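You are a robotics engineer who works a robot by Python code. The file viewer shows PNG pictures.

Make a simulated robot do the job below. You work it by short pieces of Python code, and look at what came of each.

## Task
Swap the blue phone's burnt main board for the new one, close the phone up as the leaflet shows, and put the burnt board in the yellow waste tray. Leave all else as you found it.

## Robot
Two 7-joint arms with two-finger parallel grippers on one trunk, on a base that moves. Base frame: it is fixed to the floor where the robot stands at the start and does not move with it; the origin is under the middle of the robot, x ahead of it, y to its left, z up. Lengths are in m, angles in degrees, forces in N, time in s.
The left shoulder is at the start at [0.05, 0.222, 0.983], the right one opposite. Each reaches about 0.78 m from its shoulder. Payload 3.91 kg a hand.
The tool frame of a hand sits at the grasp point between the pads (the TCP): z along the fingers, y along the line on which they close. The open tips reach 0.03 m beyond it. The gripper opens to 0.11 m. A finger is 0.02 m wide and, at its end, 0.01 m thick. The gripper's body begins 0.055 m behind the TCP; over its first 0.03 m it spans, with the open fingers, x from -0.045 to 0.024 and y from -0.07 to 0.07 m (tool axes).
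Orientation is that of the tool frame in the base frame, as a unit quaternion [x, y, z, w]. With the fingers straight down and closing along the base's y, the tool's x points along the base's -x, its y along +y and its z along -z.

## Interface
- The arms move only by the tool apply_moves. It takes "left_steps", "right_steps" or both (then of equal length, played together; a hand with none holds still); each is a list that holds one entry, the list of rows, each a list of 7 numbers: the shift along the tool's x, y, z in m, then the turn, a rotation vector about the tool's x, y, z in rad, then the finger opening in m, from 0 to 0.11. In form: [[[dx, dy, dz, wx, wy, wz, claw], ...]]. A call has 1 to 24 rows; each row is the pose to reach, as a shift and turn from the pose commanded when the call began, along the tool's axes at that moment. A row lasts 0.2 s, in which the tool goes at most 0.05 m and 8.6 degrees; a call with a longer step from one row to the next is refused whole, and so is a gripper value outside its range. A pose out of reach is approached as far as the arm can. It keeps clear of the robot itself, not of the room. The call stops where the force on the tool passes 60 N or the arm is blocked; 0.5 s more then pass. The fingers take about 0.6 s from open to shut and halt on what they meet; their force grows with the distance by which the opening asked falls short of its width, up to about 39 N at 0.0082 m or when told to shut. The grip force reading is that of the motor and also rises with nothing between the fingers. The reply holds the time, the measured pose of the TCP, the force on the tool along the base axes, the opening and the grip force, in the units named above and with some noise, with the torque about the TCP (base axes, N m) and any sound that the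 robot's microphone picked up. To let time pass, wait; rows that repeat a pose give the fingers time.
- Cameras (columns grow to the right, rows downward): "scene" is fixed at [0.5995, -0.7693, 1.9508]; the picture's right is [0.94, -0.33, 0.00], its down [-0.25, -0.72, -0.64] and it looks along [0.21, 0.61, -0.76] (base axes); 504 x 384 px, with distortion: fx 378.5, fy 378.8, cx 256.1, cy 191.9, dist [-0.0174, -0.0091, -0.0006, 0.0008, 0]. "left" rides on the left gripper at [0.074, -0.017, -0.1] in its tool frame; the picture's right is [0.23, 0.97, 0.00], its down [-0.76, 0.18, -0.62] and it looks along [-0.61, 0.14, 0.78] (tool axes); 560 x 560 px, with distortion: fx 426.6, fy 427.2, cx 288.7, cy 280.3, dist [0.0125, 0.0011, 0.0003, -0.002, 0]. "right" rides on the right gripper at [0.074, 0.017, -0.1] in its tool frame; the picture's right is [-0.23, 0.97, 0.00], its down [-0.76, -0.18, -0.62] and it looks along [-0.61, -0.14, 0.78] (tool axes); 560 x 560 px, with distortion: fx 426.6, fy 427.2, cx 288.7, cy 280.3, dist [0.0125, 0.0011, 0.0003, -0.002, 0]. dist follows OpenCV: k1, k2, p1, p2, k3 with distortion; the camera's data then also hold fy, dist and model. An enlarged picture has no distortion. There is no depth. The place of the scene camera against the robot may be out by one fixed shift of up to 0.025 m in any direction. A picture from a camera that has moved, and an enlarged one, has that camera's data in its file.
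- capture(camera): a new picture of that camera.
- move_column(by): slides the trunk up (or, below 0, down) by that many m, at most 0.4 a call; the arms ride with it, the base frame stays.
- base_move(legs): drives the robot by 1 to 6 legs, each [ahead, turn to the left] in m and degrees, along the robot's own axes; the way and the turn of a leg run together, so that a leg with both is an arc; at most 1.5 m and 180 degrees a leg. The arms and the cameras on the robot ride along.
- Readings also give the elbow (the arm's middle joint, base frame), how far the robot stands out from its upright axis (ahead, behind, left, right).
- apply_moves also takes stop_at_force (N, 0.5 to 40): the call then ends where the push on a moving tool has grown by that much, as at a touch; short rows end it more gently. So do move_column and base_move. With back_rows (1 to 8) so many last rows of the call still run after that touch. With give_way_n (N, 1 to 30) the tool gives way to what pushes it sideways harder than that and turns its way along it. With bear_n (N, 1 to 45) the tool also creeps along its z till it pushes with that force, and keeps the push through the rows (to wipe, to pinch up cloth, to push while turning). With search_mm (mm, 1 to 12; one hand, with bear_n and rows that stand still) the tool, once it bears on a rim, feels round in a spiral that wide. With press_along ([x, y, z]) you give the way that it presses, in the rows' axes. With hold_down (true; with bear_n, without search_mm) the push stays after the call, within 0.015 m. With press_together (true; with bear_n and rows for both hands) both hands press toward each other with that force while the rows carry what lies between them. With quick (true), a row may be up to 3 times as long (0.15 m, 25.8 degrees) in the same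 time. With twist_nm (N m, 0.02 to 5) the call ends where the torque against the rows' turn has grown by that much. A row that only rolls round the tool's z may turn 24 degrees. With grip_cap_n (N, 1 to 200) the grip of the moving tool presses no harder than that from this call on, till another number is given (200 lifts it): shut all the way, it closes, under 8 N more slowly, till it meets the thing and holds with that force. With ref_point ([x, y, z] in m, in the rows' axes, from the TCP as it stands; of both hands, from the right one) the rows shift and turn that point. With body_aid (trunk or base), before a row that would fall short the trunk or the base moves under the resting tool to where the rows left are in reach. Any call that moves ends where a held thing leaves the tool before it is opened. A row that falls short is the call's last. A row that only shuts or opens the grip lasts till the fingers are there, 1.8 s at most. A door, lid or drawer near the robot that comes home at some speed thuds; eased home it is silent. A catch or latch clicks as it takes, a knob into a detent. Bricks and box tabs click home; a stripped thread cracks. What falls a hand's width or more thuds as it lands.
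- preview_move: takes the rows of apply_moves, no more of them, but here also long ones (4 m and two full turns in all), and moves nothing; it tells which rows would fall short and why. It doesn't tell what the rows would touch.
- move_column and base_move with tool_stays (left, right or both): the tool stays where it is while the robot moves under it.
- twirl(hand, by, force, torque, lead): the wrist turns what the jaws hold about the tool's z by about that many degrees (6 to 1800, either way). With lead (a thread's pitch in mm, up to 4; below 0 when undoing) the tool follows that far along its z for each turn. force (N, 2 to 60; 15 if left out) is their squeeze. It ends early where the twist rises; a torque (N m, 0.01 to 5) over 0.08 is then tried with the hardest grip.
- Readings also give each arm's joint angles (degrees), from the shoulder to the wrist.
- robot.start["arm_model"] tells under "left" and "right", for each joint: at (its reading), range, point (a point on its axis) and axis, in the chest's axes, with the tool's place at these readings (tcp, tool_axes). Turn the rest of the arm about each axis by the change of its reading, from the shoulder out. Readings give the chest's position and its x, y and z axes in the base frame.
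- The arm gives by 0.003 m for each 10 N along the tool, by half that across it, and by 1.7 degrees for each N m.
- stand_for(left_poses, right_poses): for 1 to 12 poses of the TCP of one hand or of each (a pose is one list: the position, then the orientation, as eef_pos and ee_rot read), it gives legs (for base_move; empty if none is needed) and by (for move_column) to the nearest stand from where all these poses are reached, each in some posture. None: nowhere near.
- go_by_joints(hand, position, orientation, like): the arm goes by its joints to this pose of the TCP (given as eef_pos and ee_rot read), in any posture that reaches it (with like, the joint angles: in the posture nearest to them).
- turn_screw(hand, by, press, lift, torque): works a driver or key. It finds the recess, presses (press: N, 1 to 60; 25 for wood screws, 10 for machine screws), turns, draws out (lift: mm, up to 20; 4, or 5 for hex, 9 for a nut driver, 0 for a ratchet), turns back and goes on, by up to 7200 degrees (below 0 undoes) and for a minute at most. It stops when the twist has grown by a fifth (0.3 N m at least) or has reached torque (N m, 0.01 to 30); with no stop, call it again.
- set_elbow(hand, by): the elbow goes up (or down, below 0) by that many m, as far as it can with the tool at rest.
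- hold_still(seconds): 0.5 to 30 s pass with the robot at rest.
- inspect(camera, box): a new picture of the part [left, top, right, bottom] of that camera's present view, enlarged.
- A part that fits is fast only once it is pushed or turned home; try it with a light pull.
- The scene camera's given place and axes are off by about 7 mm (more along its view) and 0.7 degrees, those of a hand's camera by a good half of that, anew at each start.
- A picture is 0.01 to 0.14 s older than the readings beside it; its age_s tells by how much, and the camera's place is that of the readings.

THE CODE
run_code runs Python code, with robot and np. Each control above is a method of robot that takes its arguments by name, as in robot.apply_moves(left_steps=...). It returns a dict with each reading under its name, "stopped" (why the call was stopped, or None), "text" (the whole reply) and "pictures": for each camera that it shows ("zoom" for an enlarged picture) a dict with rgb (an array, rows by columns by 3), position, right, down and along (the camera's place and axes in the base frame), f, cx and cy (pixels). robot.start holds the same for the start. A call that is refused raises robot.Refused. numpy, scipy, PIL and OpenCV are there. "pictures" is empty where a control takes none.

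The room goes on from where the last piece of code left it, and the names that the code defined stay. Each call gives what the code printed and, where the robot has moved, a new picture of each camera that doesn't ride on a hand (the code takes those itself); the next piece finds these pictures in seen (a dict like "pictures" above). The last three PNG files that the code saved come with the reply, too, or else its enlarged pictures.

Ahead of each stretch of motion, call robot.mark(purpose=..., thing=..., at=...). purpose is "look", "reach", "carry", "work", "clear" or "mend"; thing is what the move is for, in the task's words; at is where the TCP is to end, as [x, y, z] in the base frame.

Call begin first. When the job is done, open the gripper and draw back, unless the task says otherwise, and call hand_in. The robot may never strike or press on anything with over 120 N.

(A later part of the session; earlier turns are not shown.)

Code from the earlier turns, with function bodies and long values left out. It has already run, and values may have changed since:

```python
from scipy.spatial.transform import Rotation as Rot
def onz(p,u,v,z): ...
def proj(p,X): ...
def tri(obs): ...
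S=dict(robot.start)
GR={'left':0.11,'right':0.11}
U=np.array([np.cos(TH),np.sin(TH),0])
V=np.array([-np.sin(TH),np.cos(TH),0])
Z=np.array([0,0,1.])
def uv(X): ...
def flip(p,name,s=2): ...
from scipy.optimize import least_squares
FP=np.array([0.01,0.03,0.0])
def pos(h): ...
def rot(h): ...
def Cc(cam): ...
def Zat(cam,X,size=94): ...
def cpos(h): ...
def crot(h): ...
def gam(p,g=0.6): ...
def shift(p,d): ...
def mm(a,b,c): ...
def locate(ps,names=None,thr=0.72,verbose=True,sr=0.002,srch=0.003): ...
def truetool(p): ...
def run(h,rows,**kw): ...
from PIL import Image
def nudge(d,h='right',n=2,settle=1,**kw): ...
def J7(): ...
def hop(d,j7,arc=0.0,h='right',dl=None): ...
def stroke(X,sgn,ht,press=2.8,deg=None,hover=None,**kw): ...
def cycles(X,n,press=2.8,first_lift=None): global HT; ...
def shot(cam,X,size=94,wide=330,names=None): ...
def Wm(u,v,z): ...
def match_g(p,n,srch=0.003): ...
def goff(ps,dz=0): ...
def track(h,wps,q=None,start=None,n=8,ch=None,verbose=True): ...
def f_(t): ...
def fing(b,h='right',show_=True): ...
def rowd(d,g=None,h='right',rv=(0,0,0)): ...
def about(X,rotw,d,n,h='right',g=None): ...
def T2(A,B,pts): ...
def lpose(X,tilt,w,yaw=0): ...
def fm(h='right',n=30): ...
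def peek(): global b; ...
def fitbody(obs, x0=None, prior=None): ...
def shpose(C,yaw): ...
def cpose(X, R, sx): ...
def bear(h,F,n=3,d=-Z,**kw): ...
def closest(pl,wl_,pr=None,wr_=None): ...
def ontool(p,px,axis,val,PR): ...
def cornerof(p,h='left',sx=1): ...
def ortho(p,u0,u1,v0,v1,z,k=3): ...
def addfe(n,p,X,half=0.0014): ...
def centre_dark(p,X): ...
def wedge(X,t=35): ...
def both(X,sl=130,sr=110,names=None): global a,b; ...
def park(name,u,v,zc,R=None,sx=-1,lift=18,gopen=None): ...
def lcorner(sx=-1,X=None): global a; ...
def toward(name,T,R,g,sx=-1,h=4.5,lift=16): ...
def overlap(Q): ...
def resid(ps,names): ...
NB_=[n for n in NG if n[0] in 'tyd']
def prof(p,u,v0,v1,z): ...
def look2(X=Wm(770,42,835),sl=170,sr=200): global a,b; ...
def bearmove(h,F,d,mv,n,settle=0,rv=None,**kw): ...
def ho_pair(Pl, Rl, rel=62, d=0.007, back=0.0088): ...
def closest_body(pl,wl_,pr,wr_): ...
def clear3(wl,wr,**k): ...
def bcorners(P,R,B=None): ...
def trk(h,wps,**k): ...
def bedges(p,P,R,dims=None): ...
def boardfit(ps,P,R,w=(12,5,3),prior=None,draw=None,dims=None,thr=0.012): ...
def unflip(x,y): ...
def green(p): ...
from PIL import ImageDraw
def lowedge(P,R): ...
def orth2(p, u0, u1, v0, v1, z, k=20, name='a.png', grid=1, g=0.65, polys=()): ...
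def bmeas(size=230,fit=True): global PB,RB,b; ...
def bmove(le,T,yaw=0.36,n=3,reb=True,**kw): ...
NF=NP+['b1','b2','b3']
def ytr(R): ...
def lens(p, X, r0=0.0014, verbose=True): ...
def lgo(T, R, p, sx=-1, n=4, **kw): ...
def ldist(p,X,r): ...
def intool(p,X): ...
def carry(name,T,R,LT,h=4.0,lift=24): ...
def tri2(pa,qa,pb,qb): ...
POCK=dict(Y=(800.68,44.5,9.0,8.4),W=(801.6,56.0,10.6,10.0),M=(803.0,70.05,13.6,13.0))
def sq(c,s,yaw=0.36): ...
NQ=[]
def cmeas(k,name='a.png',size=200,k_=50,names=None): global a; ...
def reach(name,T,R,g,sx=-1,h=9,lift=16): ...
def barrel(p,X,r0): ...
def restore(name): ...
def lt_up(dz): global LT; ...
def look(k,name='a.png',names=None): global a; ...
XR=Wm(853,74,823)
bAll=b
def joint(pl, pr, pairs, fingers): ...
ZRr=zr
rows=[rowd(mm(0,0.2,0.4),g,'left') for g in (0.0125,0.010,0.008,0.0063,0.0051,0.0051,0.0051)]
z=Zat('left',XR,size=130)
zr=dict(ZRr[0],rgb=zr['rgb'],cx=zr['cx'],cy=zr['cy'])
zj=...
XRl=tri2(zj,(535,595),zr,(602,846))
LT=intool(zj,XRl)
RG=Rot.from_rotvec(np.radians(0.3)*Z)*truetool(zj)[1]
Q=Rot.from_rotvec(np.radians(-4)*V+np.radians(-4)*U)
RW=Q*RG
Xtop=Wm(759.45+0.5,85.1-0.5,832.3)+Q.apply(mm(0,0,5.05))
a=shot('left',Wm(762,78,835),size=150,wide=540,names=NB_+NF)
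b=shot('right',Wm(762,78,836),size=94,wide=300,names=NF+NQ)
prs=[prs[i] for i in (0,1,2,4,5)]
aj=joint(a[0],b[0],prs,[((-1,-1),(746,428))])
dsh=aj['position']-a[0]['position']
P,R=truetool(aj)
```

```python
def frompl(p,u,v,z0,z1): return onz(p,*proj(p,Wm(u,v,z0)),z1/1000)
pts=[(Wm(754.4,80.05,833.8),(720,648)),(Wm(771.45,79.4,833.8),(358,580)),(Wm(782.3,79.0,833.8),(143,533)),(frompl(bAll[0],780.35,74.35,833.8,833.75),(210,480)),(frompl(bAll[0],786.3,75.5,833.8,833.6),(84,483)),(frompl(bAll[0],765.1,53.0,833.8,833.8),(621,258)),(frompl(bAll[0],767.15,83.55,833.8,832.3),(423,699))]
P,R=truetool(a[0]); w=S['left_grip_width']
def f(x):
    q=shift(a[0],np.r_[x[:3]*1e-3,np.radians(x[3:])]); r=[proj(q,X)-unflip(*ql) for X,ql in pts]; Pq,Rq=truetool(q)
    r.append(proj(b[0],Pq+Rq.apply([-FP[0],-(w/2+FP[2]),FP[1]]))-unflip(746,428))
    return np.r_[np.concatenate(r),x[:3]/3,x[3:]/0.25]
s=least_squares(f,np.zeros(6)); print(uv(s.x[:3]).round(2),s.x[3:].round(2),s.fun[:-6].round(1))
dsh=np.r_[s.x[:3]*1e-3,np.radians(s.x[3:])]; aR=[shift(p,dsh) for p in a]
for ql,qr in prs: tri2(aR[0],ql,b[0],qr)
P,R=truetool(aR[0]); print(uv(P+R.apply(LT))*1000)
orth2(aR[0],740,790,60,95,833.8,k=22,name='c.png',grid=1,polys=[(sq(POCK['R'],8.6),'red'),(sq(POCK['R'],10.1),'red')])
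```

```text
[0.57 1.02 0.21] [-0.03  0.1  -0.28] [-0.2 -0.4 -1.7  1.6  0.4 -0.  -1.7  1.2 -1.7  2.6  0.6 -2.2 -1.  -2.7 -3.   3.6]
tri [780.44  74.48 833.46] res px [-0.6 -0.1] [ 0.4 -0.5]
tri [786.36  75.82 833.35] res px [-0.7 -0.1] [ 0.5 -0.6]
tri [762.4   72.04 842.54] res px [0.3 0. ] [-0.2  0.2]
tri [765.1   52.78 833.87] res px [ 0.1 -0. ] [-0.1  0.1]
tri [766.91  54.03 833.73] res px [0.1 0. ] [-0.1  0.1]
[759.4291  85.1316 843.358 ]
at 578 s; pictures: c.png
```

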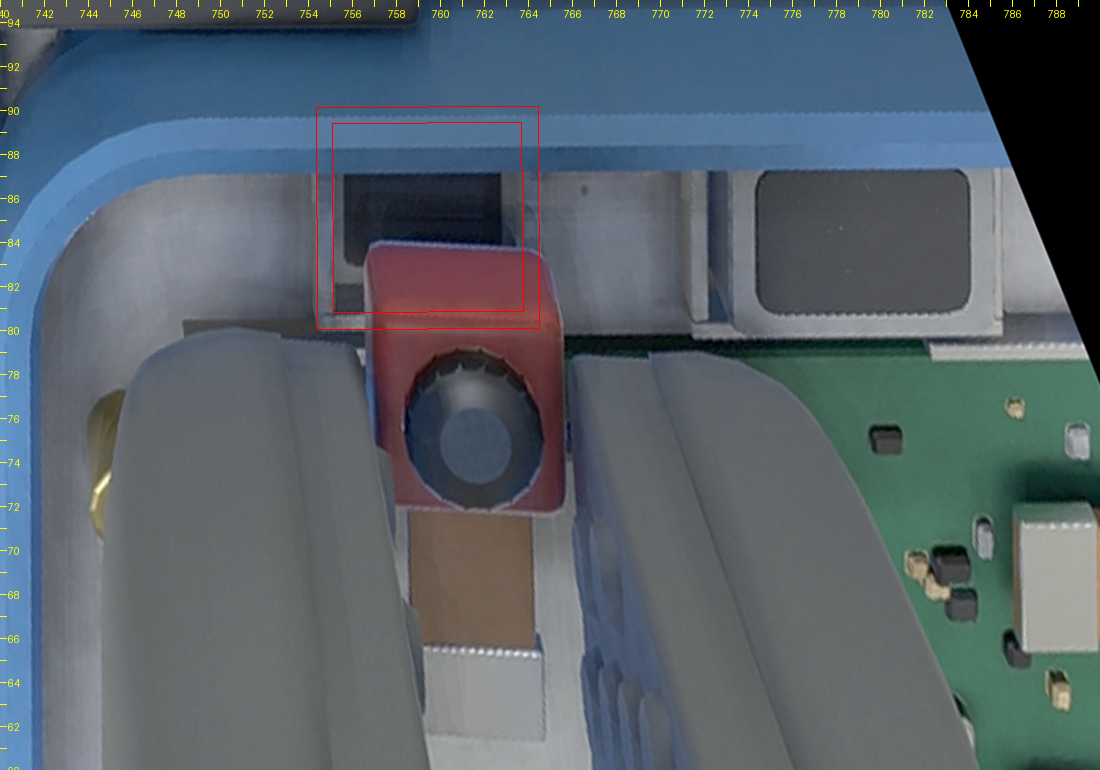

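```python
NR=[]
for i,(u,v,zz_) in enumerate([(780.3,75.0,833.7),(786.1,76.4,833.6),(782.6,79.0,833.8),(771.8,80.0,833.8),(789.0,75.0,833.7),(783.3,68.5,833.7),(788.0,63.5,833.7),(754.7,80.4,833.8),(748.7,80.0,833.8),(783.8,82.3,835.2),(774.5,82.3,835.2)]):
    addfe('s%d'%i,aR[0],Wm(u,v,zz_),half=0.0012); NR.append('s%d'%i)
for i,(u,v,zz_) in enumerate([(803.0,70.0,837.3),(801.6,56.0,837.3),(800.7,44.5,837.3),(792.2,78.6,833.8)]):
    addfe('sw%d'%i,aR[1],Wm(u,v,zz_),half=0.003 if i<3 else 0.0015); NR.append('sw%d'%i)
def rmeas(k='R',names=None):
    global a,b
    c=POCK[k]; a=shot('left',Wm(768,76,835),size=170,wide=400,names=names or NR); P,R=truetool(a[0]); X=P+R.apply(LT); x=uv(X)*1000
    Q=R*RG.inv(); xb=uv(X+Q.apply(mm(0,0,-5.05)))*1000
    cs=[uv(X+Q.apply(mm(su*c[3]/2,sv*c[3]/2,-5.05)))[2]*1000 for su,sv in[(1,-1),(1,1),(-1,1),(-1,-1)]]
    print('top',x.round(2),'base off',(xb[:2]-c[:2]).round(2),'base z',xb[2].round(2),'corners z(+-,++,-+,--)',np.round(cs,2),'ytr',ytr(R))
    b=shot('right',Wm(762,78,836),size=94,wide=300,names=NF+NQ)
    im=[]
    for p in (a[0],b[0]):
        i_=Image.fromarray(gam(p,0.62)['rgb']).resize((1120,1120),Image.BICUBIC); dr=ImageDraw.Draw(i_)
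        for m in (mm(2.85,-12.98,-1.89),mm(-2.85,-12.98,-1.89),mm(0,0,0)):
            q=(proj(p,X+Q.apply(m))+0.5)*2; dr.ellipse([q[0]-3,q[1]-3,q[0]+3,q[1]+3],outline='yellow')
        q=(proj(p,X+Q.apply(mm(0,-5,0)))+0.5)*2; im.append(i_.crop((int(q[0]-330),int(q[1]-330),int(q[0]+330),int(q[1]+330))).rotate(180))
    o=Image.new('RGB',(1320,660)); o.paste(im[0],(0,0)); o.paste(im[1],(660,0)); o.save('a.png'); return xb
nudge(mm(0.2,-0.3,-3.4),'left',n=3,settle=1)
xb=rmeas()
```

```text
left t 578.9 uvz [0.7572 0.0865 0.8662] err [-0.7  1.1 -1.9] ytr [-89.38  19.03   3.73] F [ 0.4 -0.2  0.5] w 0.0075 ff 11.7 J [ 73  33 -70  82  92 -92 -79] stop None
  M [-0.02, 0.0, -0.01]
loc 23 d [ 1.62 -1.82  0.54] [-0.12  0.11 -0.17] rms 0.06 ['sw2']
top [760.1   83.63 839.2 ] base off [ 0.98 -1.84] base z 834.18 corners z(+-,++,-+,--) [834.72 834.14 833.63 834.21] ytr [-89.6  19.1   3.6]
loc 8 d [ 0.2  -0.76  0.68] [-0.15  0.11 -0.07] rms 0.108 ['b3', 'q8']
at 579 s; pictures: scene, a.png
```

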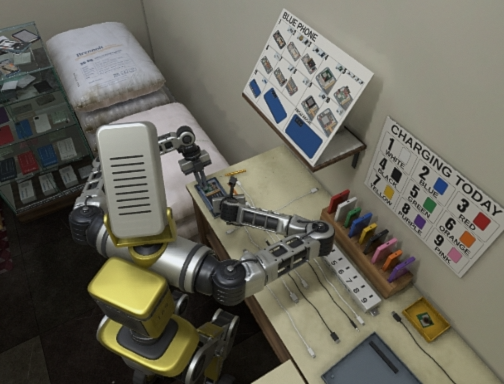

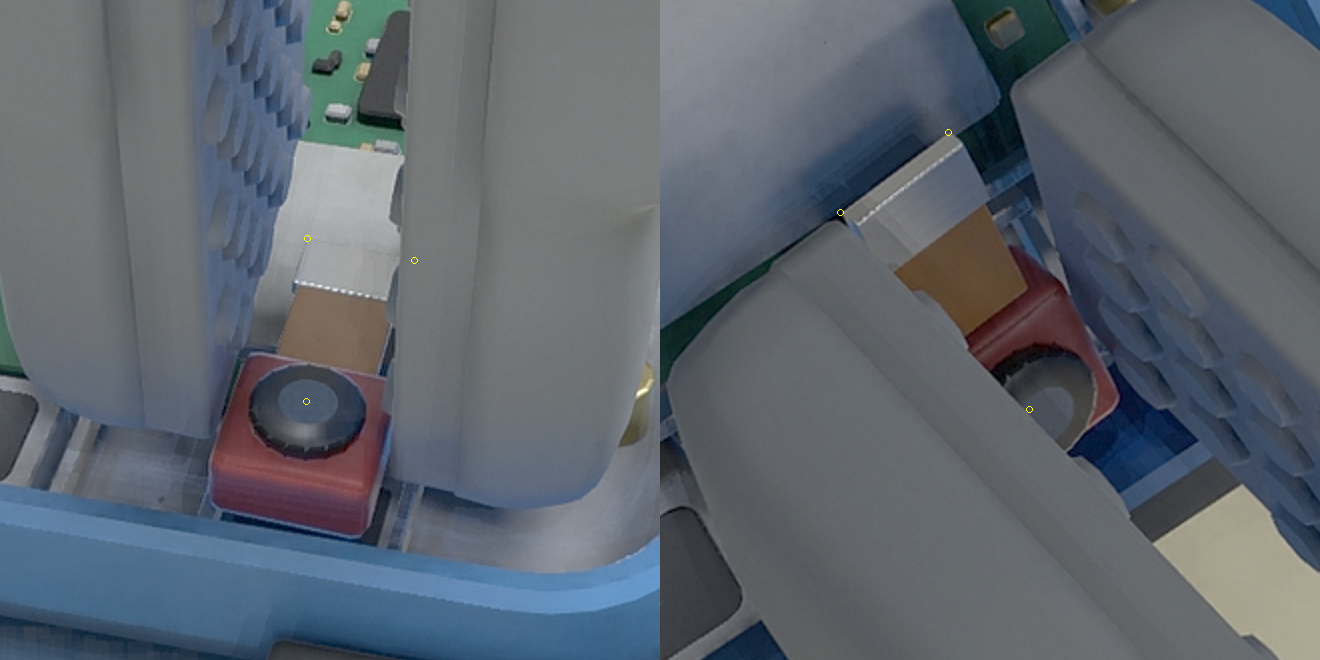

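```python
def rfix(dx,dy,k='R'):
    # dx,dy: seen minus predicted plug place in the right crop (flipped, 2x)
    P,R=truetool(a[0]); X=P+R.apply(LT); Q=R*RG.inv(); Xp=X+Q.apply(mm(0,-12.98,-1.89)); tgt=proj(b[0],Xp)-np.array([dx,dy])/2
    X2=tri([(a[0],*proj(a[0],Xp)),(b[0],*tgt)])[0]; d=X2-Xp; xb=uv(X+d+Q.apply(mm(0,0,-5.05)))*1000
    print('d',(uv(d)*1000).round(2),'base off',(xb[:2]-POCK[k][:2]).round(2),'z',xb[2].round(2)); return xb
xb=rfix(16,12.5)
```

```text
d [-0.17  0.54  0.46] base off [ 0.81 -1.3 ] z 834.63
at 579 s; pictures: none, as the robot has not moved
```

```python
nudge(mm(-0.5,0.8,-0.6),'left',n=2,settle=1)
xb=rmeas()
```

```text
left t 579.6 uvz [0.7564 0.0851 0.8688] err [-1.  -1.1  1.3] ytr [-89.38  19.     3.77] F [ 0.3  0.8 -0.6] w 0.0075 ff 11.4 J [ 73  33 -70  82  92 -92 -79] stop None
  M [0.01, -0.01, 0.01]
loc 23 d [ 1.5  -0.15 -1.78] [-0.09  0.12 -0.14] rms 0.058 ['sw1', 's6']
top [759.29  84.   839.42] base off [ 0.17 -1.46] base z 834.4 corners z(+-,++,-+,--) [834.94 834.37 833.85 834.42] ytr [-89.5  19.1   3.6]
loc 8 d [ 0.23 -0.87  0.6 ] [-0.12  0.11 -0.02] rms 0.117 ['b3', 'q8']
at 580 s; pictures: scene, a.png
```

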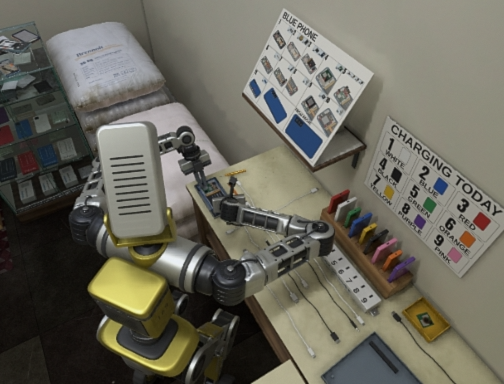

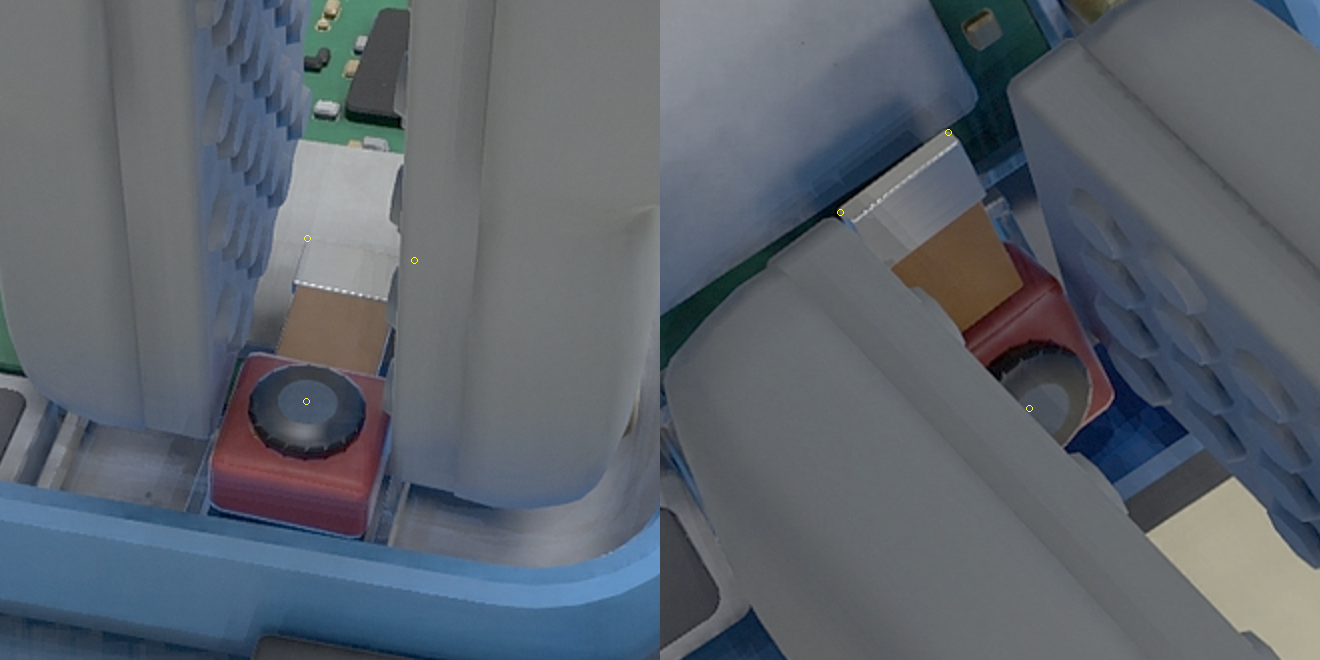

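```python
xb=rfix(11.5,8.5)
rows=[rowd(mm(*d),None,'left') for d in [(0.1,0.4,-0.6),(0.1,0.9,-1.1),(0.1,0.9,-1.1)]]
run('left',rows)
xb=rmeas()
```

```text
d [-0.13  0.37  0.32] base off [ 0.04 -1.09] z 834.72
left t 580.3 uvz [0.7566 0.0869 0.8673] err [-0.8 -0.2  0.9] ytr [-89.44  19.09   3.72] F [-0.2  0.1 -0.2] w 0.0075 ff 11.2 J [ 73  33 -70  82  92 -92 -79] stop None
  M [0.02, 0.02, 0.01]
loc 22 d [ 1.59 -0.93 -1.38] [-0.06  0.06 -0.15] rms 0.115 ['s10', 'sw2']
top [759.67  84.99 838.32] base off [ 0.55 -0.48] base z 833.29 corners z(+-,++,-+,--) [833.84 833.26 832.74 833.32] ytr [-89.6  19.1   3.6]
loc 8 d [ 0.14 -0.77  0.57] [-0.12  0.11 -0.03] rms 0.117 ['b3', 'q8']
at 580 s; pictures: scene, a.png
```

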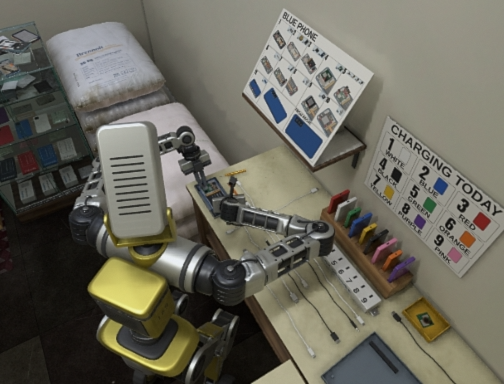

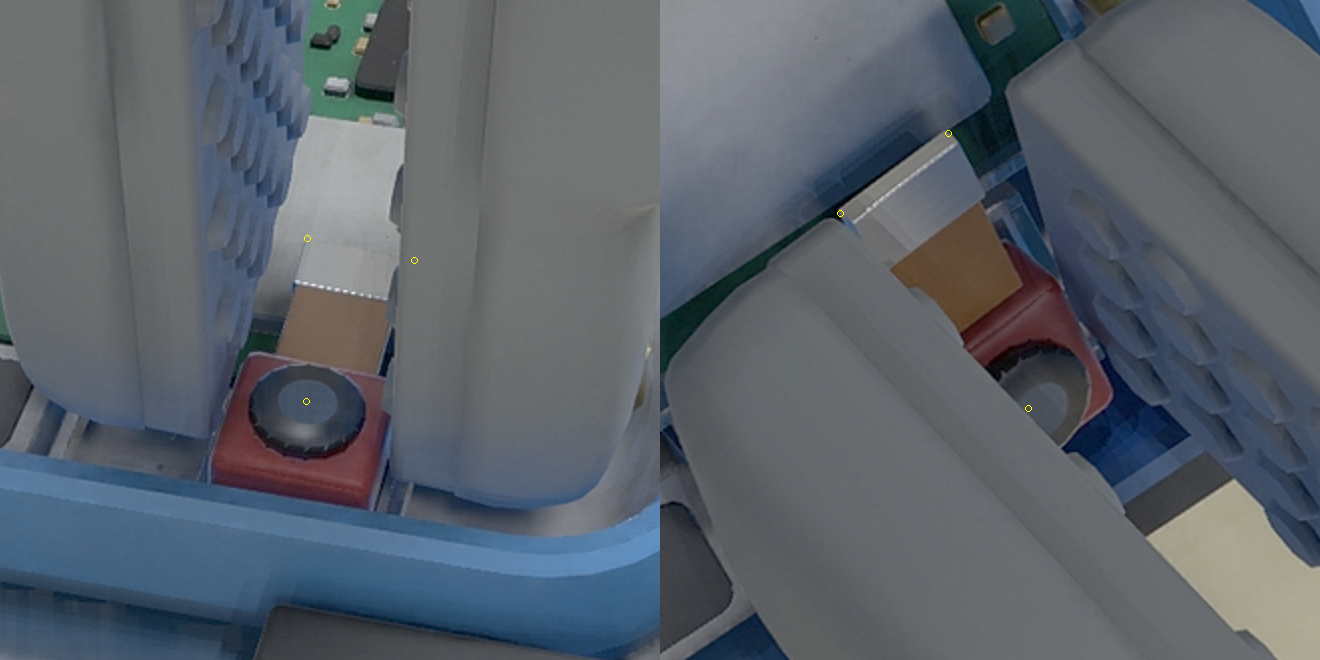

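```python
xb=rfix(10,8)
rows=[rowd(mm(*d),None,'left') for d in [(-0.4,0.1,-0.3),(-0.5,0.2,-0.9),(-0.5,0.2,-0.9)]]
run('left',rows)
xb=rmeas()
```

```text
d [-0.1   0.34  0.29] base off [ 0.44 -0.14] z 833.58
left t 581.0 uvz [0.7563 0.0868 0.866 ] err [-0.7 -0.6  0.5] ytr [-89.37  18.97   3.69] F [-0.6  0.6  0.7] w 0.0075 ff 12.4 J [ 73  33 -70  82  92 -92 -80] stop None
  M [-0.01, -0.07, -0.03]
loc 21 d [ 2.23 -0.68 -0.83] [-0.11  0.07 -0.26] rms 0.061 ['sw2', 's4']
top [759.75  85.03 837.65] base off [ 0.63 -0.44] base z 832.62 corners z(+-,++,-+,--) [833.16 832.59 832.08 832.65] ytr [-89.6  19.1   3.6]
loc 8 d [ 0.31 -0.8   0.59] [-0.12  0.13 -0.03] rms 0.107 ['b3', 'q8']
at 581 s; pictures: scene, a.png
```

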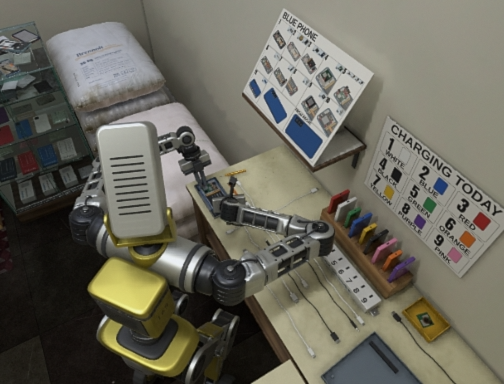

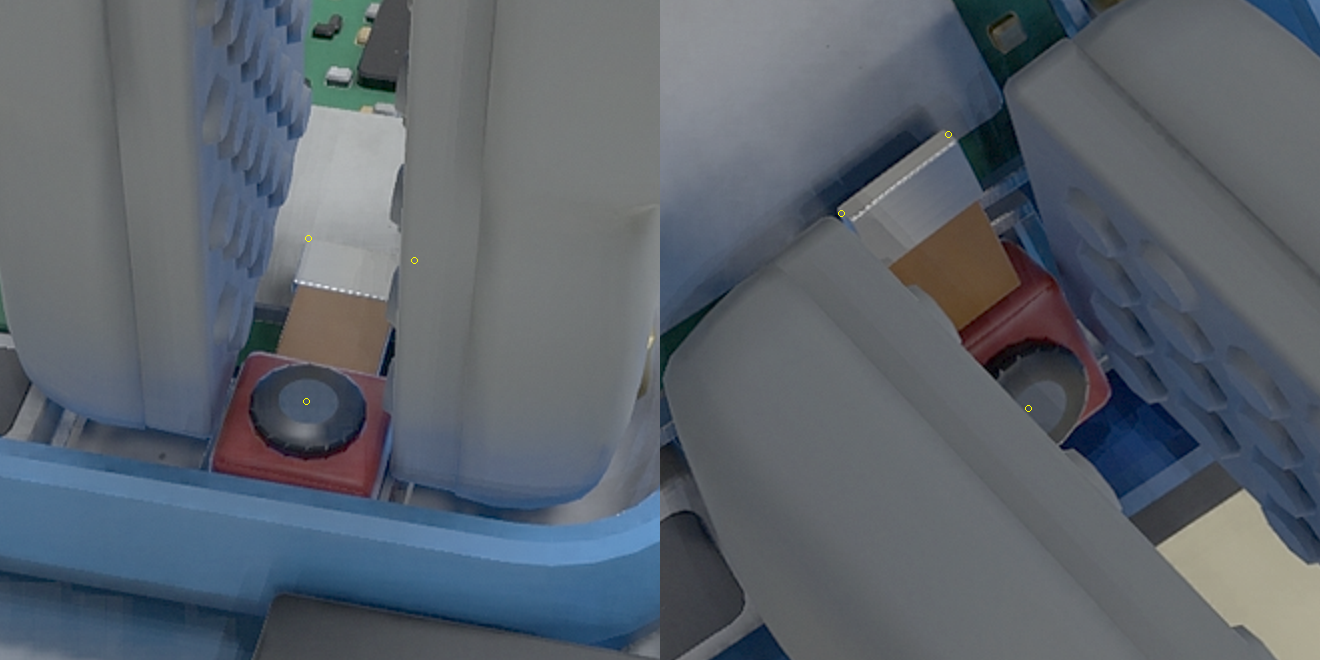

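```python
robot.mark(purpose='clear',thing='red front camera',at=[float(x) for x in pos('left')+mm(0,0,6)])
rows=[rowd(mm(-0.2,0,0),0.0092,'left'),rowd(mm(-0.3,0,0.3),0.0092,'left'),rowd(mm(-0.4,0,1.8),0.0122,'left'),rowd(mm(-0.4,-0.3,4.5),0.0122,'left'),rowd(mm(-0.4,-0.6,6),0.0122,'left')]
run('left',rows)
a=shot('left',Wm(768,76,835),size=170,wide=400,names=NR); print(cornerof(a[0],'left',1))
b=shot('right',Wm(762,78,836),size=94,wide=300,names=NF+NQ)
flip(gam(a[0],0.65),'a.png',2); flip(gam(b[0],0.65),'b.png',2)
```

```text
left t 582.3 uvz [0.7572 0.0862 0.8704] err [ 0.6 -0.6 -1.1] ytr [-89.39  19.04   3.81] F [ 0.1  0.3 -0.3] w 0.0122 ff 0.0 J [ 74  33 -69  83  93 -92 -79] stop None
  M [0.0, -0.02, 0.01]
loc 20 d [ 0.46 -0.6   0.06] [-0.08  0.08 -0.13] rms 0.105 ['s3', 's9', 's10', 'sw1', 'sw3', 's6', 's10', 'sw3']
[759.3616  84.9334 839.5568]
loc 12 d [ 1.73 -1.55  0.29] [-0.03  0.57  0.08] rms 0.098 ['b3', 'q2', 'q8']
at 582 s; pictures: scene, a.png, b.png
```

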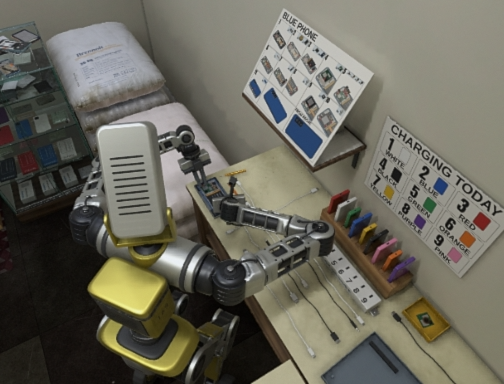

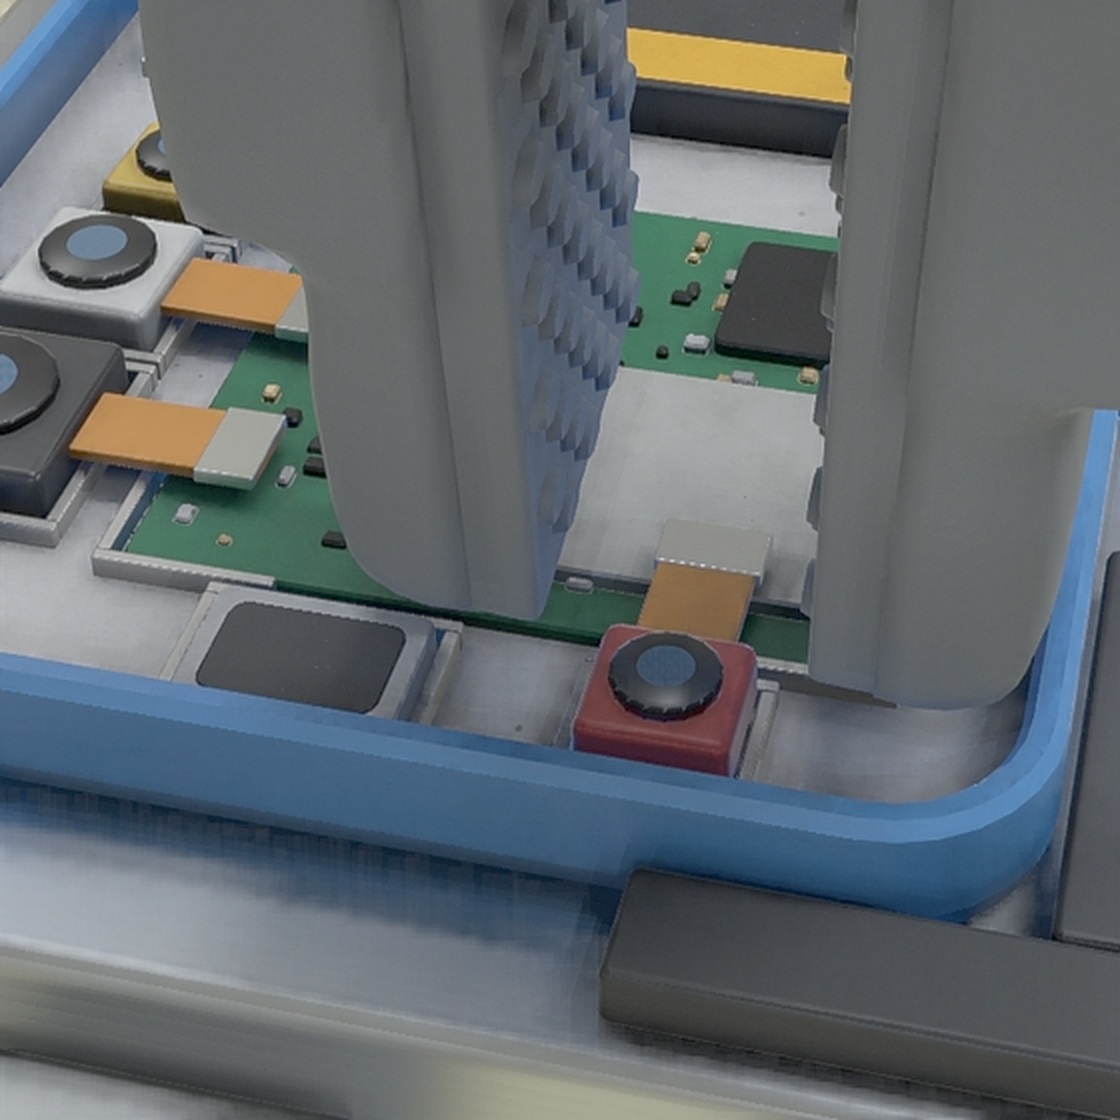

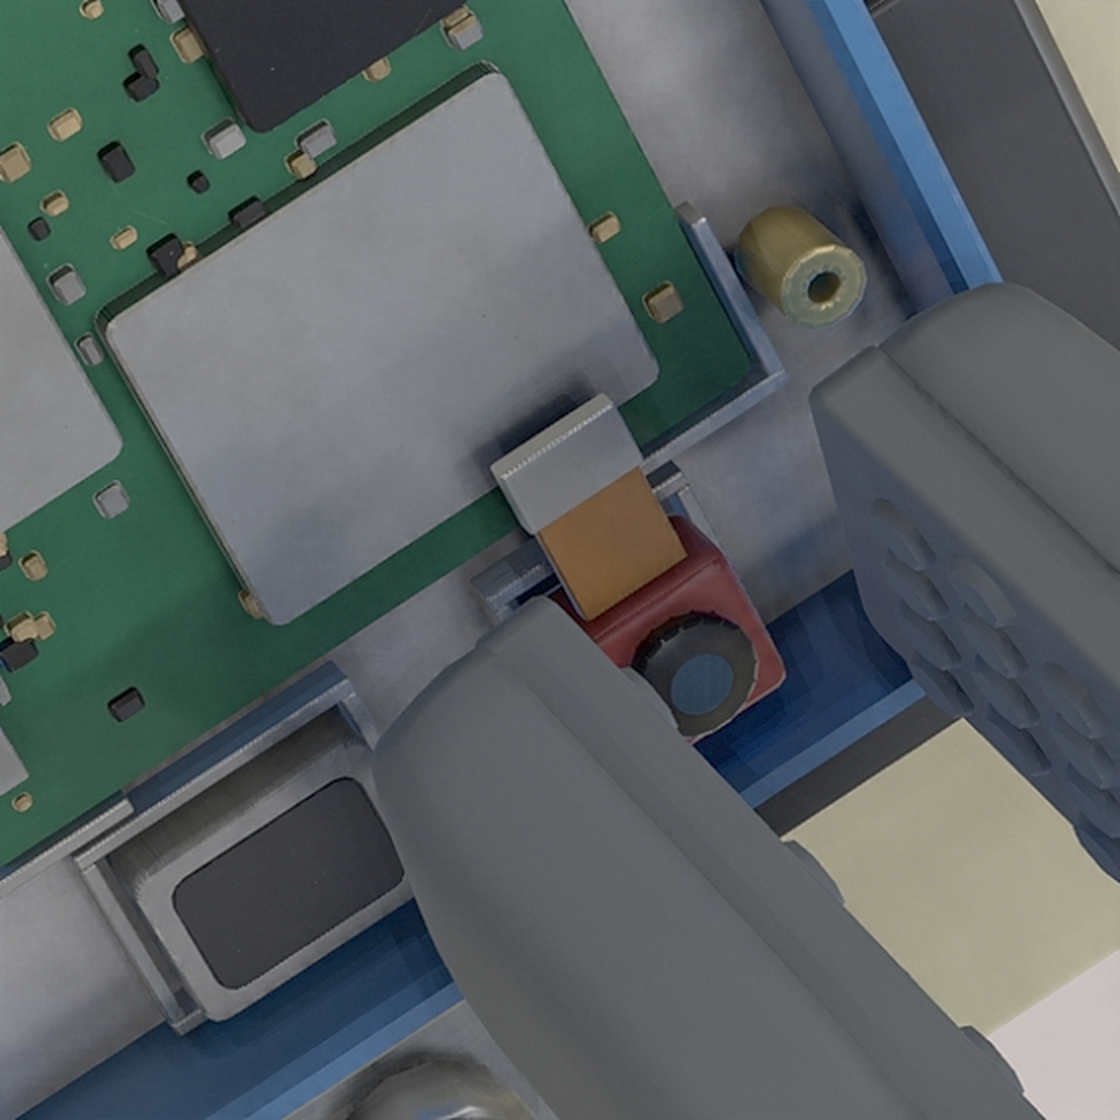

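```python
L_=tri2(a[0],(665,665),b[0],(702,683)); q1=tri2(a[0],(664,520),b[0],(502,476)); q2=tri2(a[0],(772,537),b[0],(611,405))
if L_[2]<0.8383:
    robot.mark(purpose='work',thing='red front camera, press home',at=[float(x) for x in pos('left')+mm(0,0,-2)])
    Xc=pos('left')+rot('left').apply([FP[0],0,FP[1]])
    rows=about(Xc,np.radians(3.8)*V,mm(0.2,0.2,0.6),3,'left',g=0.0)
    run('left',rows+[rows[-1]])
    a=shot('left',Wm(768,76,835),size=170,wide=400,names=NR); c_=cornerof(a[0],'left',1); print(c_)
    if abs(c_[0]-759.5)<2.5 and abs(c_[1]-85)<1.8:
        r=bear('left',6,n=6)
        a=shot('left',Wm(768,76,835),size=170,wide=400,names=NR); print(cornerof(a[0],'left',1))
    flip(gam(a[0],0.65),'a.png',2)
```

```text
tri [759.44  85.04 838.56] res px [-2.3  0. ] [ 1.9 -1.8]
tri [762.41  72.27 836.57] res px [-2.8  0. ] [ 2.6 -2.5]
tri [756.72  72.28 836.56] res px [-1.2  0. ] [ 1.2 -1. ]
at 582 s; pictures: none, as the robot has not moved
```

```python
tri2(a[0],(334,537),b[0],(126,706)); tri2(a[0],(273,581),b[0],(132,807)); tri2(a[0],(462,622),b[0],(351,680)); tri2(a[0],(778,685),b[0],(684,472)); tri2(a[0],(697,341),b[0],(226,140))
tri2(a[0],(664,520),b[0],(502,476))
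a1=locate([Zat('left',Wm(760,82,835),size=94),a[0],a[1]],names=NR)
z=Zat('left',Wm(760,82,835),size=94); flip(gam(z,0.6),'a.png',2)
```

```text
tri [780.45  74.48 833.52] res px [-1.3 -0.1] [ 1.1 -1.3]
tri [782.38  78.85 833.75] res px [-1.  -0.1] [ 0.8 -1. ]
tri [771.59  79.58 833.84] res px [-2.  -0.1] [ 1.6 -1.8]
tri [754.61  80.17 833.79] res px [-2.5  0.1] [ 2.2 -1.9]
tri [765.12  52.89 833.78] res px [-1.  0.] [ 1.1 -1. ]
tri [762.41  72.27 836.57] res px [-2.8  0. ] [ 2.6 -2.5]
loc 20 d [0.27 0.17 0.  ] [-0.07  0.08 -0.06] rms 0.102 ['s3', 's9', 's10', 'sw1', 'sw3', 's6', 's10', 'sw3']
at 582 s; pictures: a.png
```

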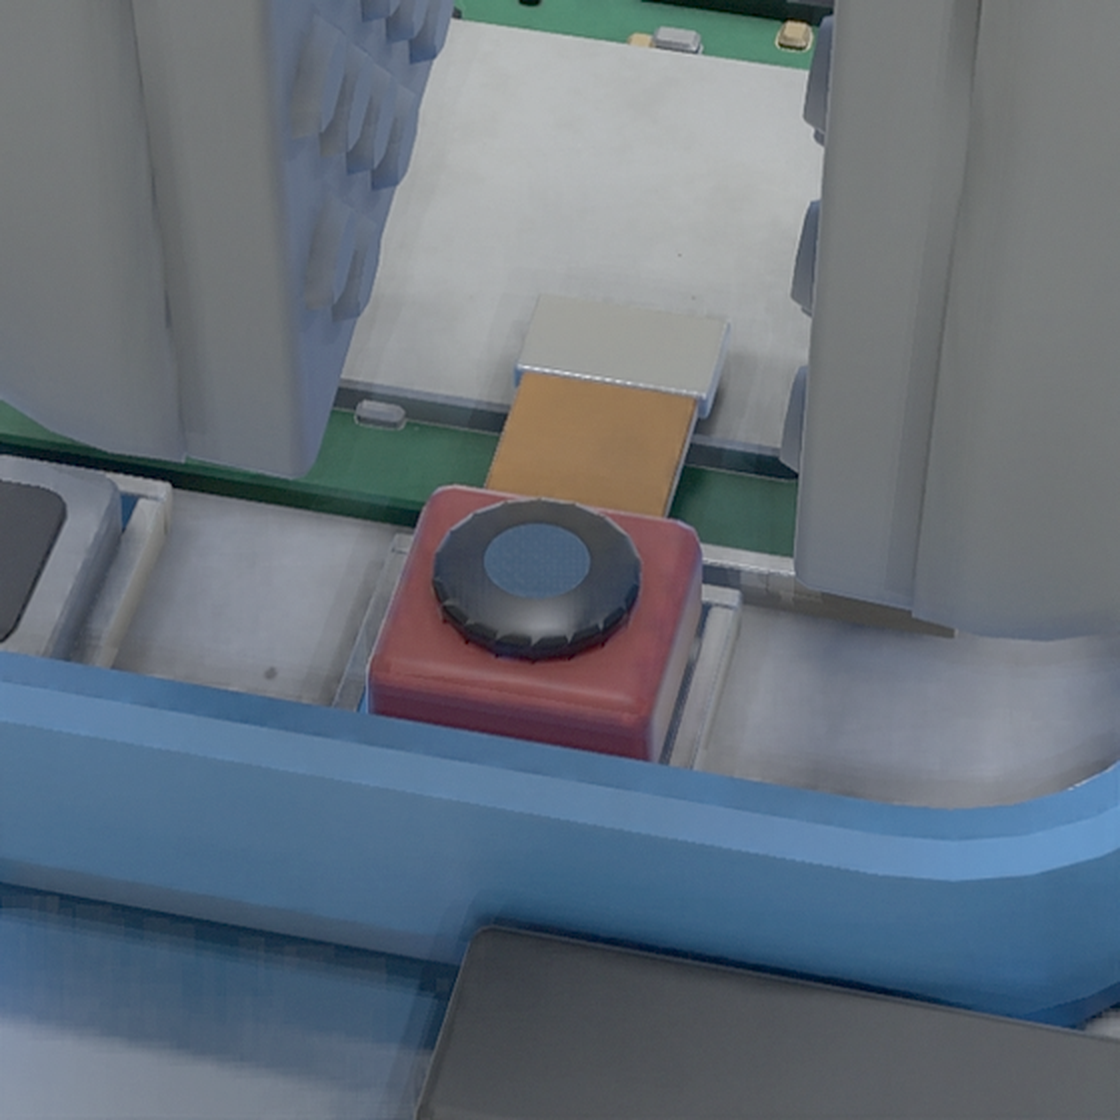

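```python
a=shot('left',Wm(759.4,85,837),size=140,wide=320,names=NR)
print(cornerof(a[0],'left',1).round(2))
Image.fromarray(gam(a[0],0.6)['rgb']).save('a.png')
b=shot('right',Wm(759.4,85,837),size=94,wide=330,names=NF)
Image.fromarray(gam(b[0],0.6)['rgb']).save('b.png')
Image.fromarray(gam(b[1],0.6)['rgb']).save('c.png')
print(GR, uv(pos('left'))*1000, ytr(rot('left')), ytr(crot('left')), uv(cpos('left'))*1000)
```

```text
loc 16 d [ 0.17 -0.62  0.2 ] [-0.06  0.06 -0.05] rms 0.106 ['s10', 's4', 's9', 's10']
[759.27  85.   839.66]
loc 5 d [ 0.49 -1.75  1.05] [0.02 0.15 0.05] rms 0.131 ['p3']
{'left': 0.0122, 'right': 0.0} [757.2148  86.1974 870.4   ] [-89.4  19.    3.8] [-89.5  19.    3.9] [756.5772  86.7521 871.4817]
at 582 s; pictures: a.png, b.png, c.png
```

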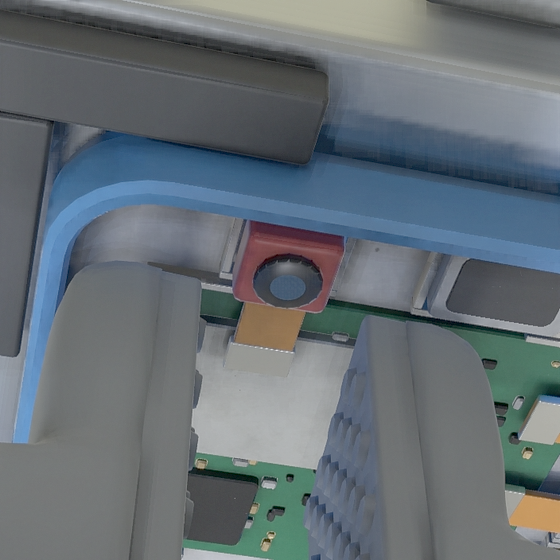

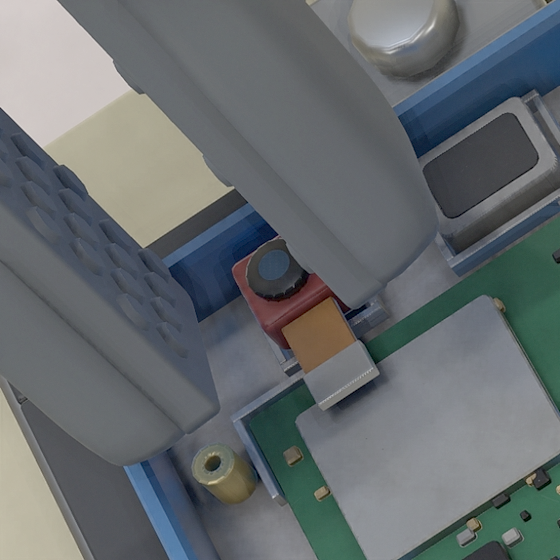

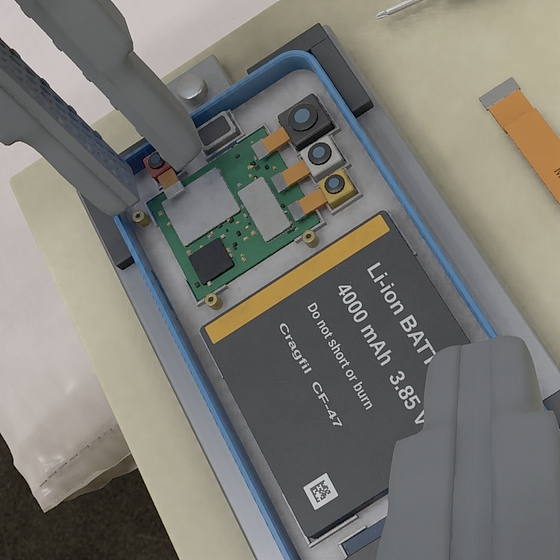

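```python
robot.mark(purpose='work',thing='red front camera',at=[float(x) for x in pos('left')-mm(0,0,2)])
Xc=cpos('left')+crot('left').apply([FP[0],0,FP[1]])
R1=Rot.from_rotvec(np.radians(3.8)*V)*crot('left'); print(ytr(R1))
rows=about(Xc,np.radians(3.8)*V,mm(0.2,0.2,1.2),3,'left',g=0.0)
rows[0][6]=0.0122
assert abs(ytr(R1)[2])<1
r=run('left',rows+[rows[-1]])
a=shot('left',Wm(759.4,85,837),size=140,wide=320,names=NR)
print(cornerof(a[0],'left',1).round(2))
Image.fromarray(gam(a[0],0.6)['rgb']).save('a.png')
b=shot('right',Wm(759.4,85,837),size=94,wide=330,names=NF)
Image.fromarray(gam(b[0],0.6)['rgb']).save('b.png')
```

```text
[-89.5  18.9   0.1]
left t 583.2 uvz [0.7593 0.0857 0.8726] err [ 0.4 -1.2 -0.2] ytr [-89.3   19.22   0.28] F [ 1.  -0.6  0. ] w 0.0001 ff 30.4 J [ 75  30 -70  79  94 -95 -79] stop None
  M [-0.02, 0.0, 0.02]
loc 19 d [ 0.7  -0.08 -0.08] [ 0.    0.15 -0.07] rms 0.124 ['s8', 's10', 's9', 's10', 'sw1', 'sw3']
[759.74  85.06 841.36]
loc 5 d [ 0.57 -1.76  1.06] [0.01 0.16 0.07] rms 0.124 ['p3']
at 583 s; pictures: scene, a.png, b.png
```

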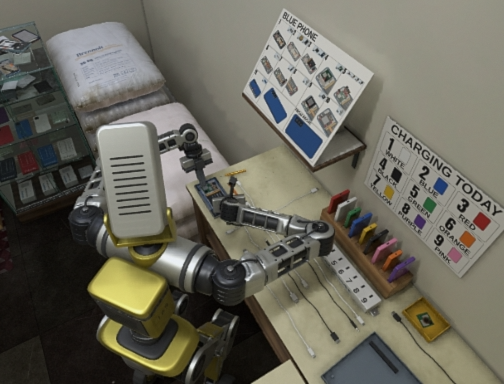

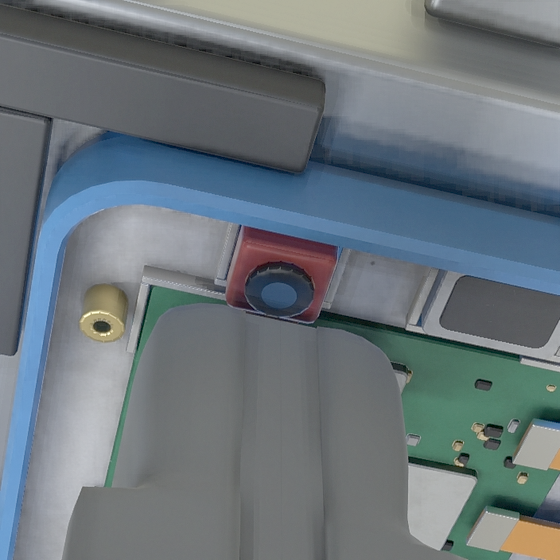

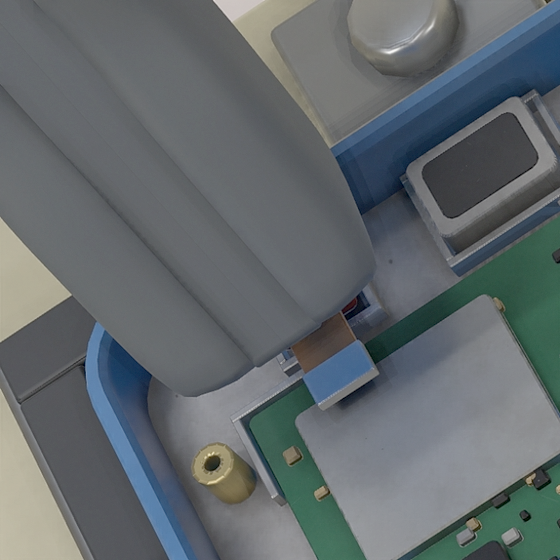

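```python
r=bear('left',6,n=6)
a=shot('left',Wm(759.4,85,837),size=140,wide=320,names=NR)
print(cornerof(a[0],'left',1).round(2))
Image.fromarray(gam(a[0],0.6)['rgb']).save('a.png')
b=shot('right',Wm(759.4,85,837),size=94,wide=330,names=NF)
Image.fromarray(gam(b[0],0.6)['rgb']).save('b.png')
```

```text
left t 584.6 uvz [0.758  0.0883 0.8691] err [0. 0. 0.] ytr [-89.36  19.06   0.5 ] F [0.2 1.2 4.3] w 0.0001 ff 30.5 J [ 74  31 -70  79  93 -95 -79] stop None
  > left_mean force: [-0.65, 0.08, 3.8]
  > right_mean force: [-0.08, 0.17, 0.15]
  > heard: snap
loc 18 d [ 1.47 -2.6  -1.3 ] [-0.08  0.1  -0.05] rms 0.101 ['s3', 's10', 's9', 's10', 'sw3']
[759.46  85.06 836.81]
loc 4 d [ 0.17 -1.77  1.13] [0.09 0.01 0.12] rms 0.039 []
at 585 s; pictures: scene, a.png, b.png
```

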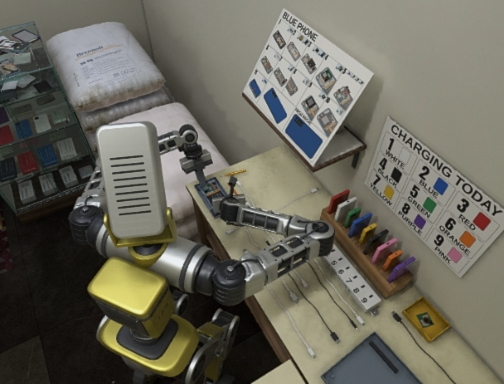

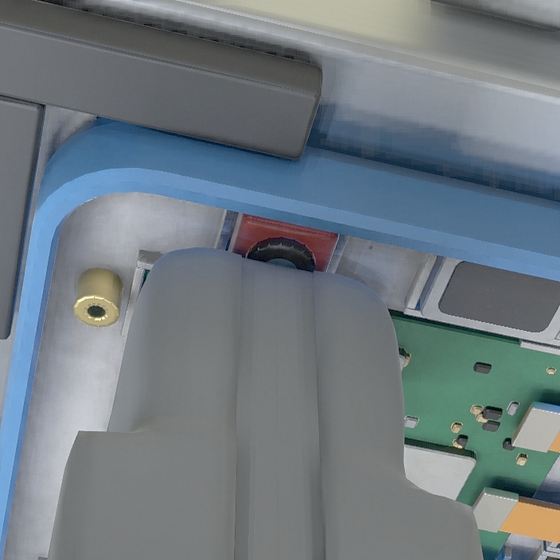

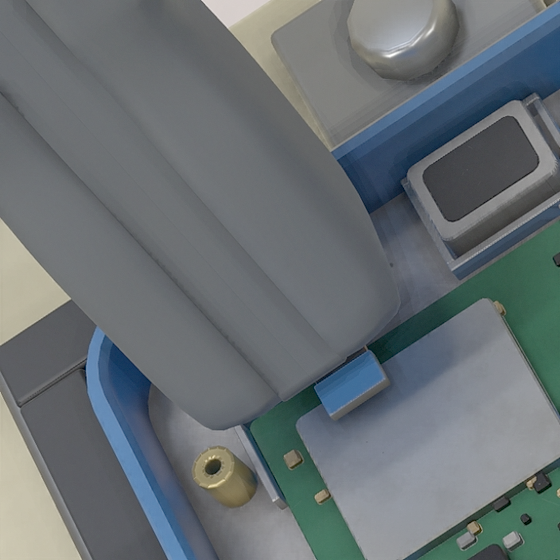

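```python
import linecache
ks=[k for k in linecache.cache if isinstance(k,str) and k.startswith('<')]
print(len(ks),ks[-3:])
hits=[]
for k in ks:
    try: src=''.join(linecache.cache[k][2])
    except Exception as e: continue
    if 'flex' in src.lower() and 'linecache' not in src: hits.append(k); print('=====',k); print(src[:1800])
```

```text
0 []
at 585 s; pictures: none, as the robot has not moved
```

```python
c0=Cc('right'); Image.fromarray(gam(c0,0.7)['rgb']).resize((1120,1120),Image.BICUBIC).save('a.png')
print(proj(c0,Wm(858,50,821)),proj(c0,Wm(858,-40,821)),proj(c0,Wm(769.7,-47,835)))
```

```text
[299.7466  59.4665] [399.783  195.7077] [234.1977 305.8057]
at 585 s; pictures: a.png
```

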